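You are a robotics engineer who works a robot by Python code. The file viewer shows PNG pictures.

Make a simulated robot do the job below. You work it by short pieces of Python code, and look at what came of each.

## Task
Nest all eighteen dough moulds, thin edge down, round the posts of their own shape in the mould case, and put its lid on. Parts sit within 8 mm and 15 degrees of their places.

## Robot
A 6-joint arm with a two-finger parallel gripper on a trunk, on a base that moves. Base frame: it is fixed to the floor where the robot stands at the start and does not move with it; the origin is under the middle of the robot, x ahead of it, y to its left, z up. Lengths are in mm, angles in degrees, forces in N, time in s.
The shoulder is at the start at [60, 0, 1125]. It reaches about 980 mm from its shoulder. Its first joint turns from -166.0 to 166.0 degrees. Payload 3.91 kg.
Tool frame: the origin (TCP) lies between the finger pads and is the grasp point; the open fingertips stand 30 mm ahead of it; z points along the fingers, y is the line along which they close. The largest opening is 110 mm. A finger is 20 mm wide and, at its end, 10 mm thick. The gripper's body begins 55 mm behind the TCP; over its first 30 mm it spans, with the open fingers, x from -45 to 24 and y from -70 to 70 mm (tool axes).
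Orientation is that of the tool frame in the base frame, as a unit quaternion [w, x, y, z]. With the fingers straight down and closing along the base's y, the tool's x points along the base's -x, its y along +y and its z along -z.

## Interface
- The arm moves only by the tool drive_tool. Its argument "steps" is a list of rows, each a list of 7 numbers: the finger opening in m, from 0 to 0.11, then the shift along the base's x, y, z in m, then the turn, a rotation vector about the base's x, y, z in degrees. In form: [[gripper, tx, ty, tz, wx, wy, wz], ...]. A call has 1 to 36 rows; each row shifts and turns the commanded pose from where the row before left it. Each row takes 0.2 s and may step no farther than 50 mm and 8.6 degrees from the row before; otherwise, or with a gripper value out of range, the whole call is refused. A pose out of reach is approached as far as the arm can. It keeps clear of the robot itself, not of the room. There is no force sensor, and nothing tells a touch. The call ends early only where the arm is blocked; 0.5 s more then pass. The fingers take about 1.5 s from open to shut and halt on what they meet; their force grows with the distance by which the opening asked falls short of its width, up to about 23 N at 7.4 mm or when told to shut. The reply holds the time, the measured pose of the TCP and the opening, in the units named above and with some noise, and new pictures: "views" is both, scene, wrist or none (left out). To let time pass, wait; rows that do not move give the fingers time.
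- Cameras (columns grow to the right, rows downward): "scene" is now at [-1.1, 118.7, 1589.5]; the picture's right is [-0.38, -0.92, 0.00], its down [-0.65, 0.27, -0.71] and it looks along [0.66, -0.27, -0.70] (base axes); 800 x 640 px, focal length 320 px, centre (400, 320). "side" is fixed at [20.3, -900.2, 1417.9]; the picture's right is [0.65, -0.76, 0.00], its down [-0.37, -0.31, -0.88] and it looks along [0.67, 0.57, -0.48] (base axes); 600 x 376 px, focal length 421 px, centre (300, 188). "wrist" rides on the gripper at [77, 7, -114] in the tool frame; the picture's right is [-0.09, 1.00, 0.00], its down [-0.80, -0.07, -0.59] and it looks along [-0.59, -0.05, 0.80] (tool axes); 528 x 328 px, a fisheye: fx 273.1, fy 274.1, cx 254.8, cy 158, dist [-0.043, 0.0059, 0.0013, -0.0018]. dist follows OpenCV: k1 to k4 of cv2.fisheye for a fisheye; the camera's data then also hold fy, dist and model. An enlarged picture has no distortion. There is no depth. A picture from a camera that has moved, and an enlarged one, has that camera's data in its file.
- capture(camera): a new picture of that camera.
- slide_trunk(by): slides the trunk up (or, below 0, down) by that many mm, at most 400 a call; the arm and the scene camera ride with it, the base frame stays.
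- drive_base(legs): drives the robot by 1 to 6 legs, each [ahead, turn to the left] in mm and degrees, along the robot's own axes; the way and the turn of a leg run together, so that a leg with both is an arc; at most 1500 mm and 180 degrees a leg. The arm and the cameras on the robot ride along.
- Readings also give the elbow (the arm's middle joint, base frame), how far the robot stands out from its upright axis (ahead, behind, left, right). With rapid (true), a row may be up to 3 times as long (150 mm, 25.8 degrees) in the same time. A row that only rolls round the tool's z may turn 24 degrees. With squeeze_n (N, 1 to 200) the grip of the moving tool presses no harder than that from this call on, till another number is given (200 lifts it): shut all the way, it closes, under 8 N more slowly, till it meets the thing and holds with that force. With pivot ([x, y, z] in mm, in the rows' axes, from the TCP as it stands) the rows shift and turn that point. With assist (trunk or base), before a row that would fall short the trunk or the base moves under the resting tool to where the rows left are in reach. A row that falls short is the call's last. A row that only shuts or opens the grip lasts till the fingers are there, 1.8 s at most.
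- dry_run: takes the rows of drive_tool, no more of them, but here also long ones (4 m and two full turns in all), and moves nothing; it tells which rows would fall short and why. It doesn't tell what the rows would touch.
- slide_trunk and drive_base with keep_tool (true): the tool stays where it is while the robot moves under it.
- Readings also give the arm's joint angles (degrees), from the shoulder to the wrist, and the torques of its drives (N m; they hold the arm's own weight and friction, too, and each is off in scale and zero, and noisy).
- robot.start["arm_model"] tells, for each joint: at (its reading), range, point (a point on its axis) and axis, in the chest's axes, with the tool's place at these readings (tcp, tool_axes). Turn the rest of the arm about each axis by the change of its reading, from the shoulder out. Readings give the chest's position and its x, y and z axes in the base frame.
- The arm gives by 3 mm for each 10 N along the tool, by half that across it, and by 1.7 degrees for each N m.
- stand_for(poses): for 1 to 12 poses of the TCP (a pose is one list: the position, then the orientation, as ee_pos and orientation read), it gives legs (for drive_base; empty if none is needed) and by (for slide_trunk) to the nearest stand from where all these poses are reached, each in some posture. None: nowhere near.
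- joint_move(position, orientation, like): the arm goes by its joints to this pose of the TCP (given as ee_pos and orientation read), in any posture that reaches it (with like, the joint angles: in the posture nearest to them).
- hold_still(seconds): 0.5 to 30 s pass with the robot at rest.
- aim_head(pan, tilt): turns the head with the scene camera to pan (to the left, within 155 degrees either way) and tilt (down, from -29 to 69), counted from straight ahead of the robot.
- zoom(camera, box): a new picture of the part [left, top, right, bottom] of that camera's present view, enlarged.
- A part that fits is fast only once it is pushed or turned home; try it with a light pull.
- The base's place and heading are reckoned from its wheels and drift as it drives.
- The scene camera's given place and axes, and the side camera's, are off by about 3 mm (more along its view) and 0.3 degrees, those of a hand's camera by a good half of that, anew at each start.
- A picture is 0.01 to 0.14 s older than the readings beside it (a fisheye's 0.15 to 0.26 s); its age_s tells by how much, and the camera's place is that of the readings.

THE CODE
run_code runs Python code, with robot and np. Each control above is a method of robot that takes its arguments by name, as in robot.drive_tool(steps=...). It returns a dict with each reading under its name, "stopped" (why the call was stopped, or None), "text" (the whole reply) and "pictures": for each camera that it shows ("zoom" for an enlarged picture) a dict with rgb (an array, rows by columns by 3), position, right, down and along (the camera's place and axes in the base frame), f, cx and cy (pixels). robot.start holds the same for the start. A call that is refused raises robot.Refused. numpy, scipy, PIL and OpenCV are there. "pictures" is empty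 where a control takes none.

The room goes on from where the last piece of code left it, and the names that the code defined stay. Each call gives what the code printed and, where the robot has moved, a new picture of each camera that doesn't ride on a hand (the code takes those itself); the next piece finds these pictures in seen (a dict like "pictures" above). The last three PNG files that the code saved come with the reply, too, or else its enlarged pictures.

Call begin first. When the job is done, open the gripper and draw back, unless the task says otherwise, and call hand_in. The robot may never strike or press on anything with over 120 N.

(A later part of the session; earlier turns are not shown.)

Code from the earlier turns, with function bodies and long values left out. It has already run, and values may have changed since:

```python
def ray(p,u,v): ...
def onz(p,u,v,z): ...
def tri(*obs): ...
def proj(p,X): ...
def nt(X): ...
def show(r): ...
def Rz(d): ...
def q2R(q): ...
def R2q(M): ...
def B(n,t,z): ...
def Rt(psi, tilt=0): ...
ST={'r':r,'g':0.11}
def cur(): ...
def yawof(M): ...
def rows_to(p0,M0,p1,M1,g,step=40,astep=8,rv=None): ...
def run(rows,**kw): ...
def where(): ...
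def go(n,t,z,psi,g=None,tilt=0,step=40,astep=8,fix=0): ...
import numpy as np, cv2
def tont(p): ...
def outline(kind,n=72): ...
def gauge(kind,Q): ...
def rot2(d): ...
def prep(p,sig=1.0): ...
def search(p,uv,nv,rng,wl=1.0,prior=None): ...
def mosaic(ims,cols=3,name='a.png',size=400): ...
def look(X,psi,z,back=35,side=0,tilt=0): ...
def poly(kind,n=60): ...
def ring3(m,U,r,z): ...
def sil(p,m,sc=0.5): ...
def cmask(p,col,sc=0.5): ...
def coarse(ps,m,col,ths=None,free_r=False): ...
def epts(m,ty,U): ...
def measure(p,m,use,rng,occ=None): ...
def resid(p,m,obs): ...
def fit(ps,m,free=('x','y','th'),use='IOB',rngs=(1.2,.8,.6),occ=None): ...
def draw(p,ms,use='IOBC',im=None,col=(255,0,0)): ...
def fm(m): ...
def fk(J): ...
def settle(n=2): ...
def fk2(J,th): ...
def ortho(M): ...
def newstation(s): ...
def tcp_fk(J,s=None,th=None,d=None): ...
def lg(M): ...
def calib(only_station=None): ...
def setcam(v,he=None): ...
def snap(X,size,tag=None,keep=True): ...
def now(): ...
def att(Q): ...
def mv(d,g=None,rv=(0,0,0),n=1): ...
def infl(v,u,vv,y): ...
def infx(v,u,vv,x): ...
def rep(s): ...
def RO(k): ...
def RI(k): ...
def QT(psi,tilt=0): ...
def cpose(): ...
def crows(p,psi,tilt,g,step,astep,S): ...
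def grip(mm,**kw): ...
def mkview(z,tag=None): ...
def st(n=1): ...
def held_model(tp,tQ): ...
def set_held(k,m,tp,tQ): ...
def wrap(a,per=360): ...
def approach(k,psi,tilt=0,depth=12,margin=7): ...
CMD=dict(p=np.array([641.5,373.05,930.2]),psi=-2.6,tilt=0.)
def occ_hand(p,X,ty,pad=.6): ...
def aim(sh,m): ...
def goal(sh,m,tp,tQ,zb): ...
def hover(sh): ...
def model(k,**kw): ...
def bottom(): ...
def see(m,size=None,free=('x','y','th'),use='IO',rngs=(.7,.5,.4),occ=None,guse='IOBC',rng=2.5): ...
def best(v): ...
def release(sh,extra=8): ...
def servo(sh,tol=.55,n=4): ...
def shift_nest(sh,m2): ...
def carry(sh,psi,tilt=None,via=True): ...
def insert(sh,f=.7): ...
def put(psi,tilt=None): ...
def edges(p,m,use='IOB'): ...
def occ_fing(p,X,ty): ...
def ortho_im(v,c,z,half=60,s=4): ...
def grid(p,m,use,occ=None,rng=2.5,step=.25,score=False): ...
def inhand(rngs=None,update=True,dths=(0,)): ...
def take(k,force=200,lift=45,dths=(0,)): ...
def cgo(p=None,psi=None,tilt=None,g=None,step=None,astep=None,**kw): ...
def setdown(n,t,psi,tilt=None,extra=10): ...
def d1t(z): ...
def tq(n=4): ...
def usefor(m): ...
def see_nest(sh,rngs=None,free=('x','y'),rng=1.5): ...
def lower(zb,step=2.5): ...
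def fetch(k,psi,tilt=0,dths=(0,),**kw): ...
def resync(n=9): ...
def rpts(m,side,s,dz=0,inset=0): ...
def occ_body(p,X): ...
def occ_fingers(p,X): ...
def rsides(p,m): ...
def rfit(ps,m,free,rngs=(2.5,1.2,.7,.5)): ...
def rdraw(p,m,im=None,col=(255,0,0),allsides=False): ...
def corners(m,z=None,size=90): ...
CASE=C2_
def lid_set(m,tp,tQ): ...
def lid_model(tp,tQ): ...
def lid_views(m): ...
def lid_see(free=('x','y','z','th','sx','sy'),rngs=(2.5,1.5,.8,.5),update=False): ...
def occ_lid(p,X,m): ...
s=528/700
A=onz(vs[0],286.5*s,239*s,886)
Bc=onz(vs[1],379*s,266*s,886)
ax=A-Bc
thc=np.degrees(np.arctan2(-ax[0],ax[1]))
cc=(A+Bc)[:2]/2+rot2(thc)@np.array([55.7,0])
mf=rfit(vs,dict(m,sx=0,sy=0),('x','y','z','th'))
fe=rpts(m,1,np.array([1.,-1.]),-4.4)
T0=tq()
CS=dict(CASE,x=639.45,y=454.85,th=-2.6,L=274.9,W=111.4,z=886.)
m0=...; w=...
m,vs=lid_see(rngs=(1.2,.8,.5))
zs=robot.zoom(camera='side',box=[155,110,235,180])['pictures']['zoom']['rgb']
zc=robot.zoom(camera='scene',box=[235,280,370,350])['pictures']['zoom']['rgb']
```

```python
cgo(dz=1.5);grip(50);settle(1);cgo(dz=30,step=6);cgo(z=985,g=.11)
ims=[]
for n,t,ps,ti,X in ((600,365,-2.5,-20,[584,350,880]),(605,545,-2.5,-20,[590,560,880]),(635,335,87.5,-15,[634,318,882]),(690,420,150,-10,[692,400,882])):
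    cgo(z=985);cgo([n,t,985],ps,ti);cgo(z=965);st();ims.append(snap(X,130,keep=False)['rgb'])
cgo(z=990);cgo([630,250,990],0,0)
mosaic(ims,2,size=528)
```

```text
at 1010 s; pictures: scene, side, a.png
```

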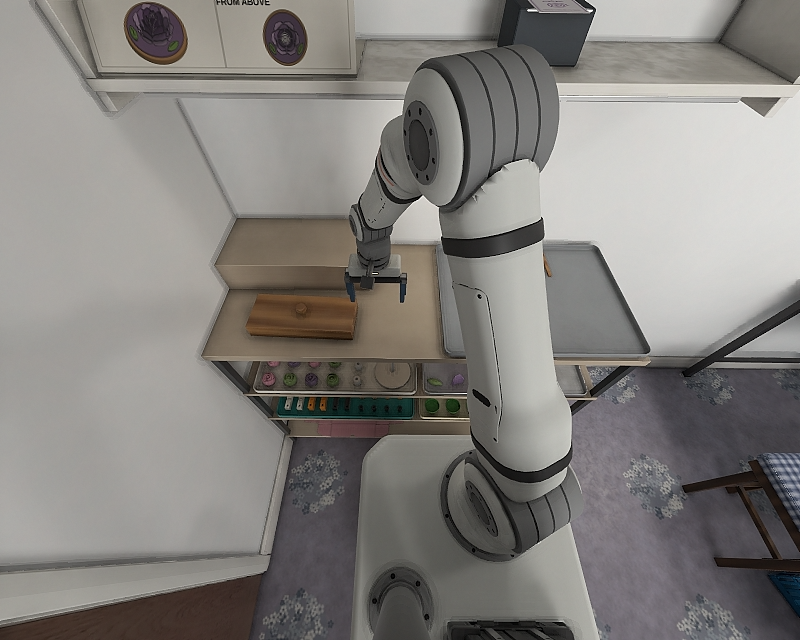

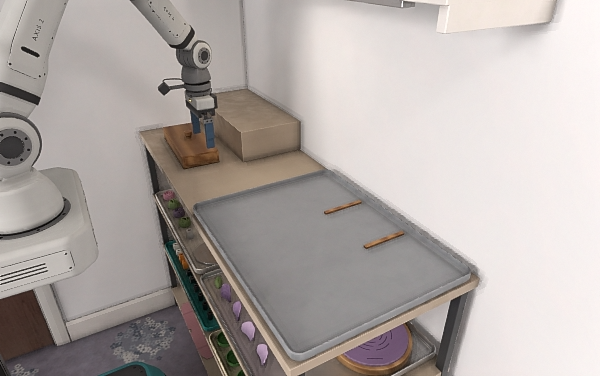

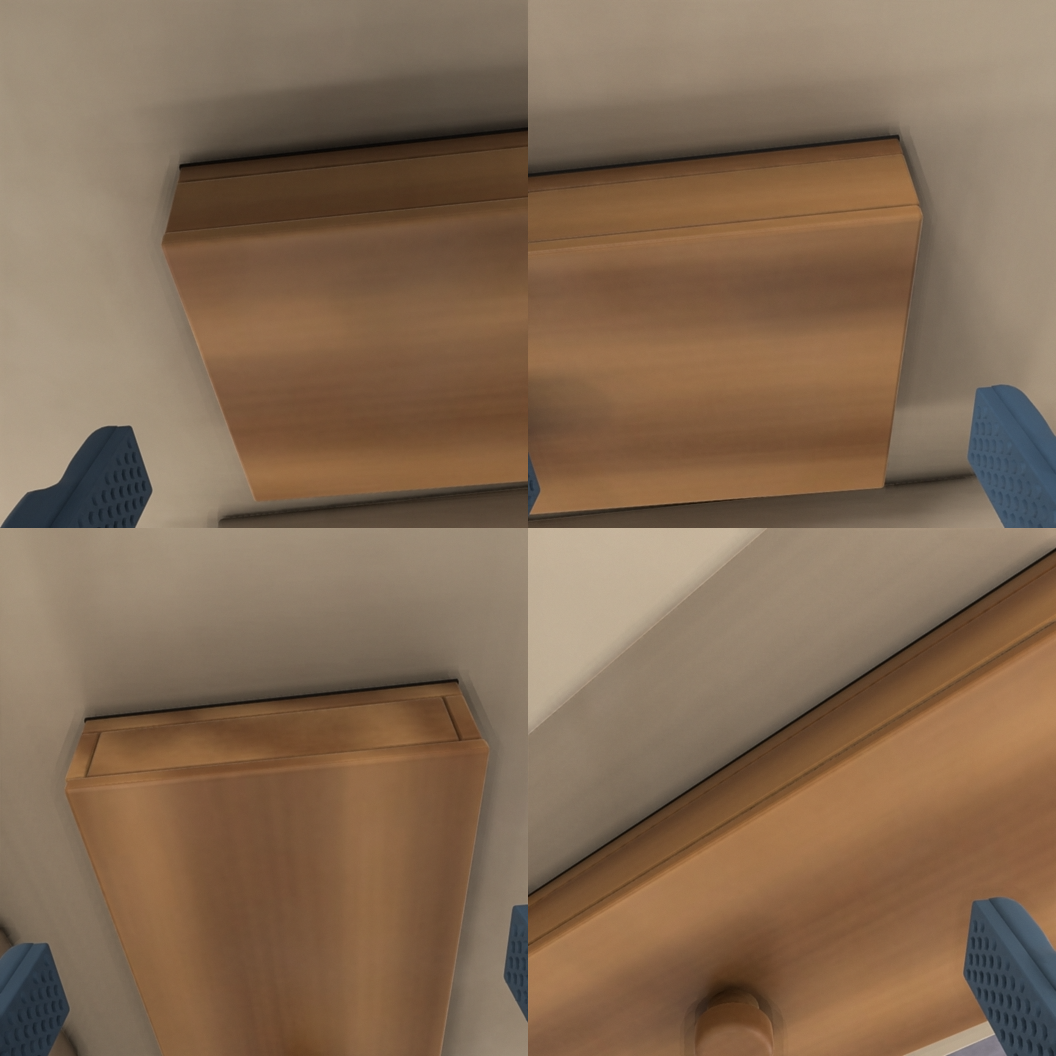

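```python
cgo([600,100,1060],0,0,g=.11);cgo([470,-260,1090]);st();where()
zs=robot.zoom(camera='side',box=[140,100,260,190])['pictures']['zoom']['rgb']
zc=robot.zoom(camera='scene',box=[200,200,660,460])['pictures']['zoom']['rgb']
mosaic([zs,zc],2,'b.png',size=750)
```

```text
ntz [ 470.15 -260.67 1090.9 ] yaw 0.0 toolz [-0.01  0.   -1.  ] open 110.1 J [np.float64(47.6), np.float64(9.7), np.float64(0.0), np.float64(121.9), np.float64(-0.1), np.float64(48.8), np.float64(-47.3)] elbow [ 262.65  -38.67 1512.4 ]
at 1014 s; pictures: scene, side, b.png
```

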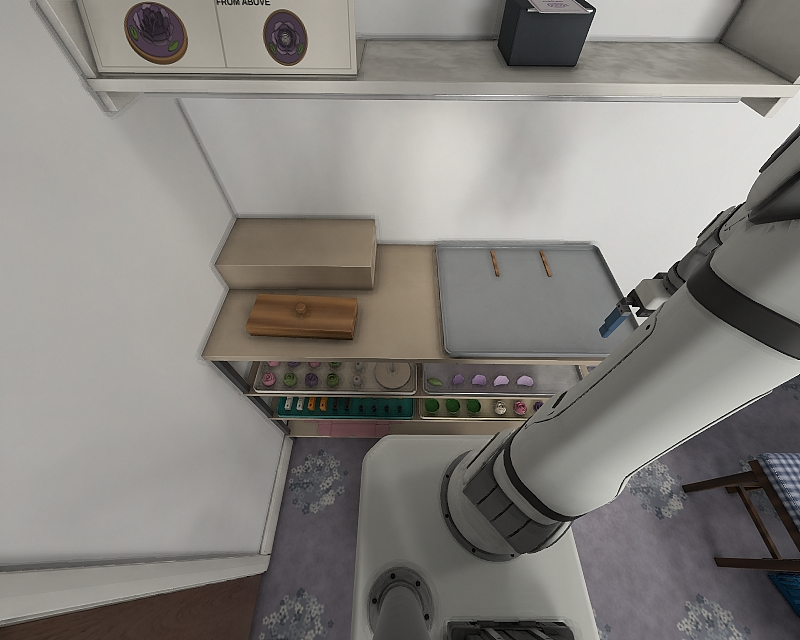

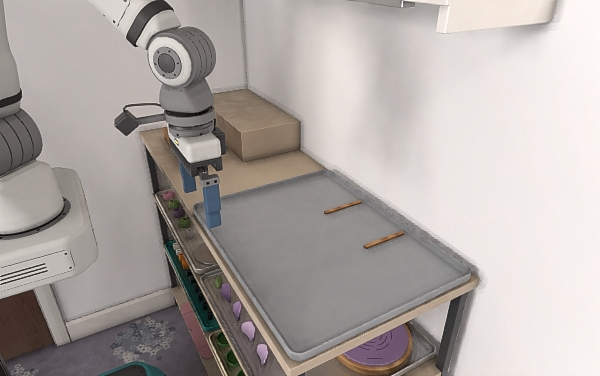

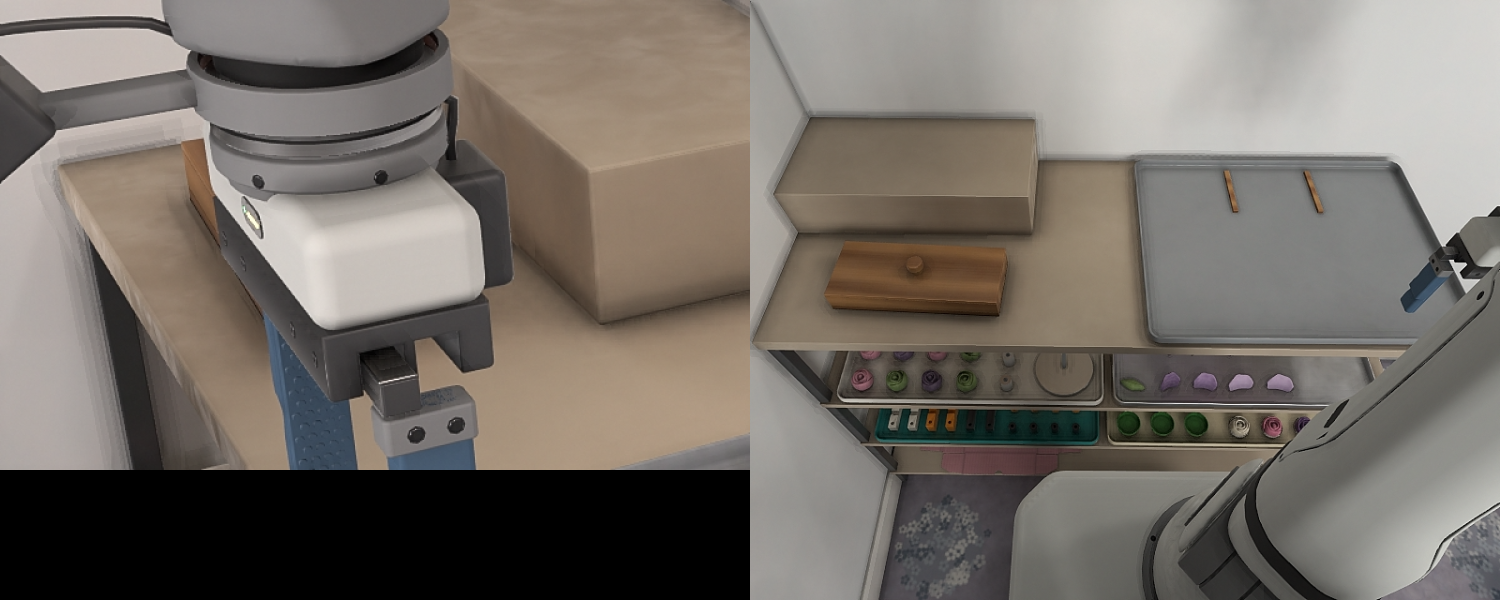

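Request:
hand_in()

```text
Handed in.
```

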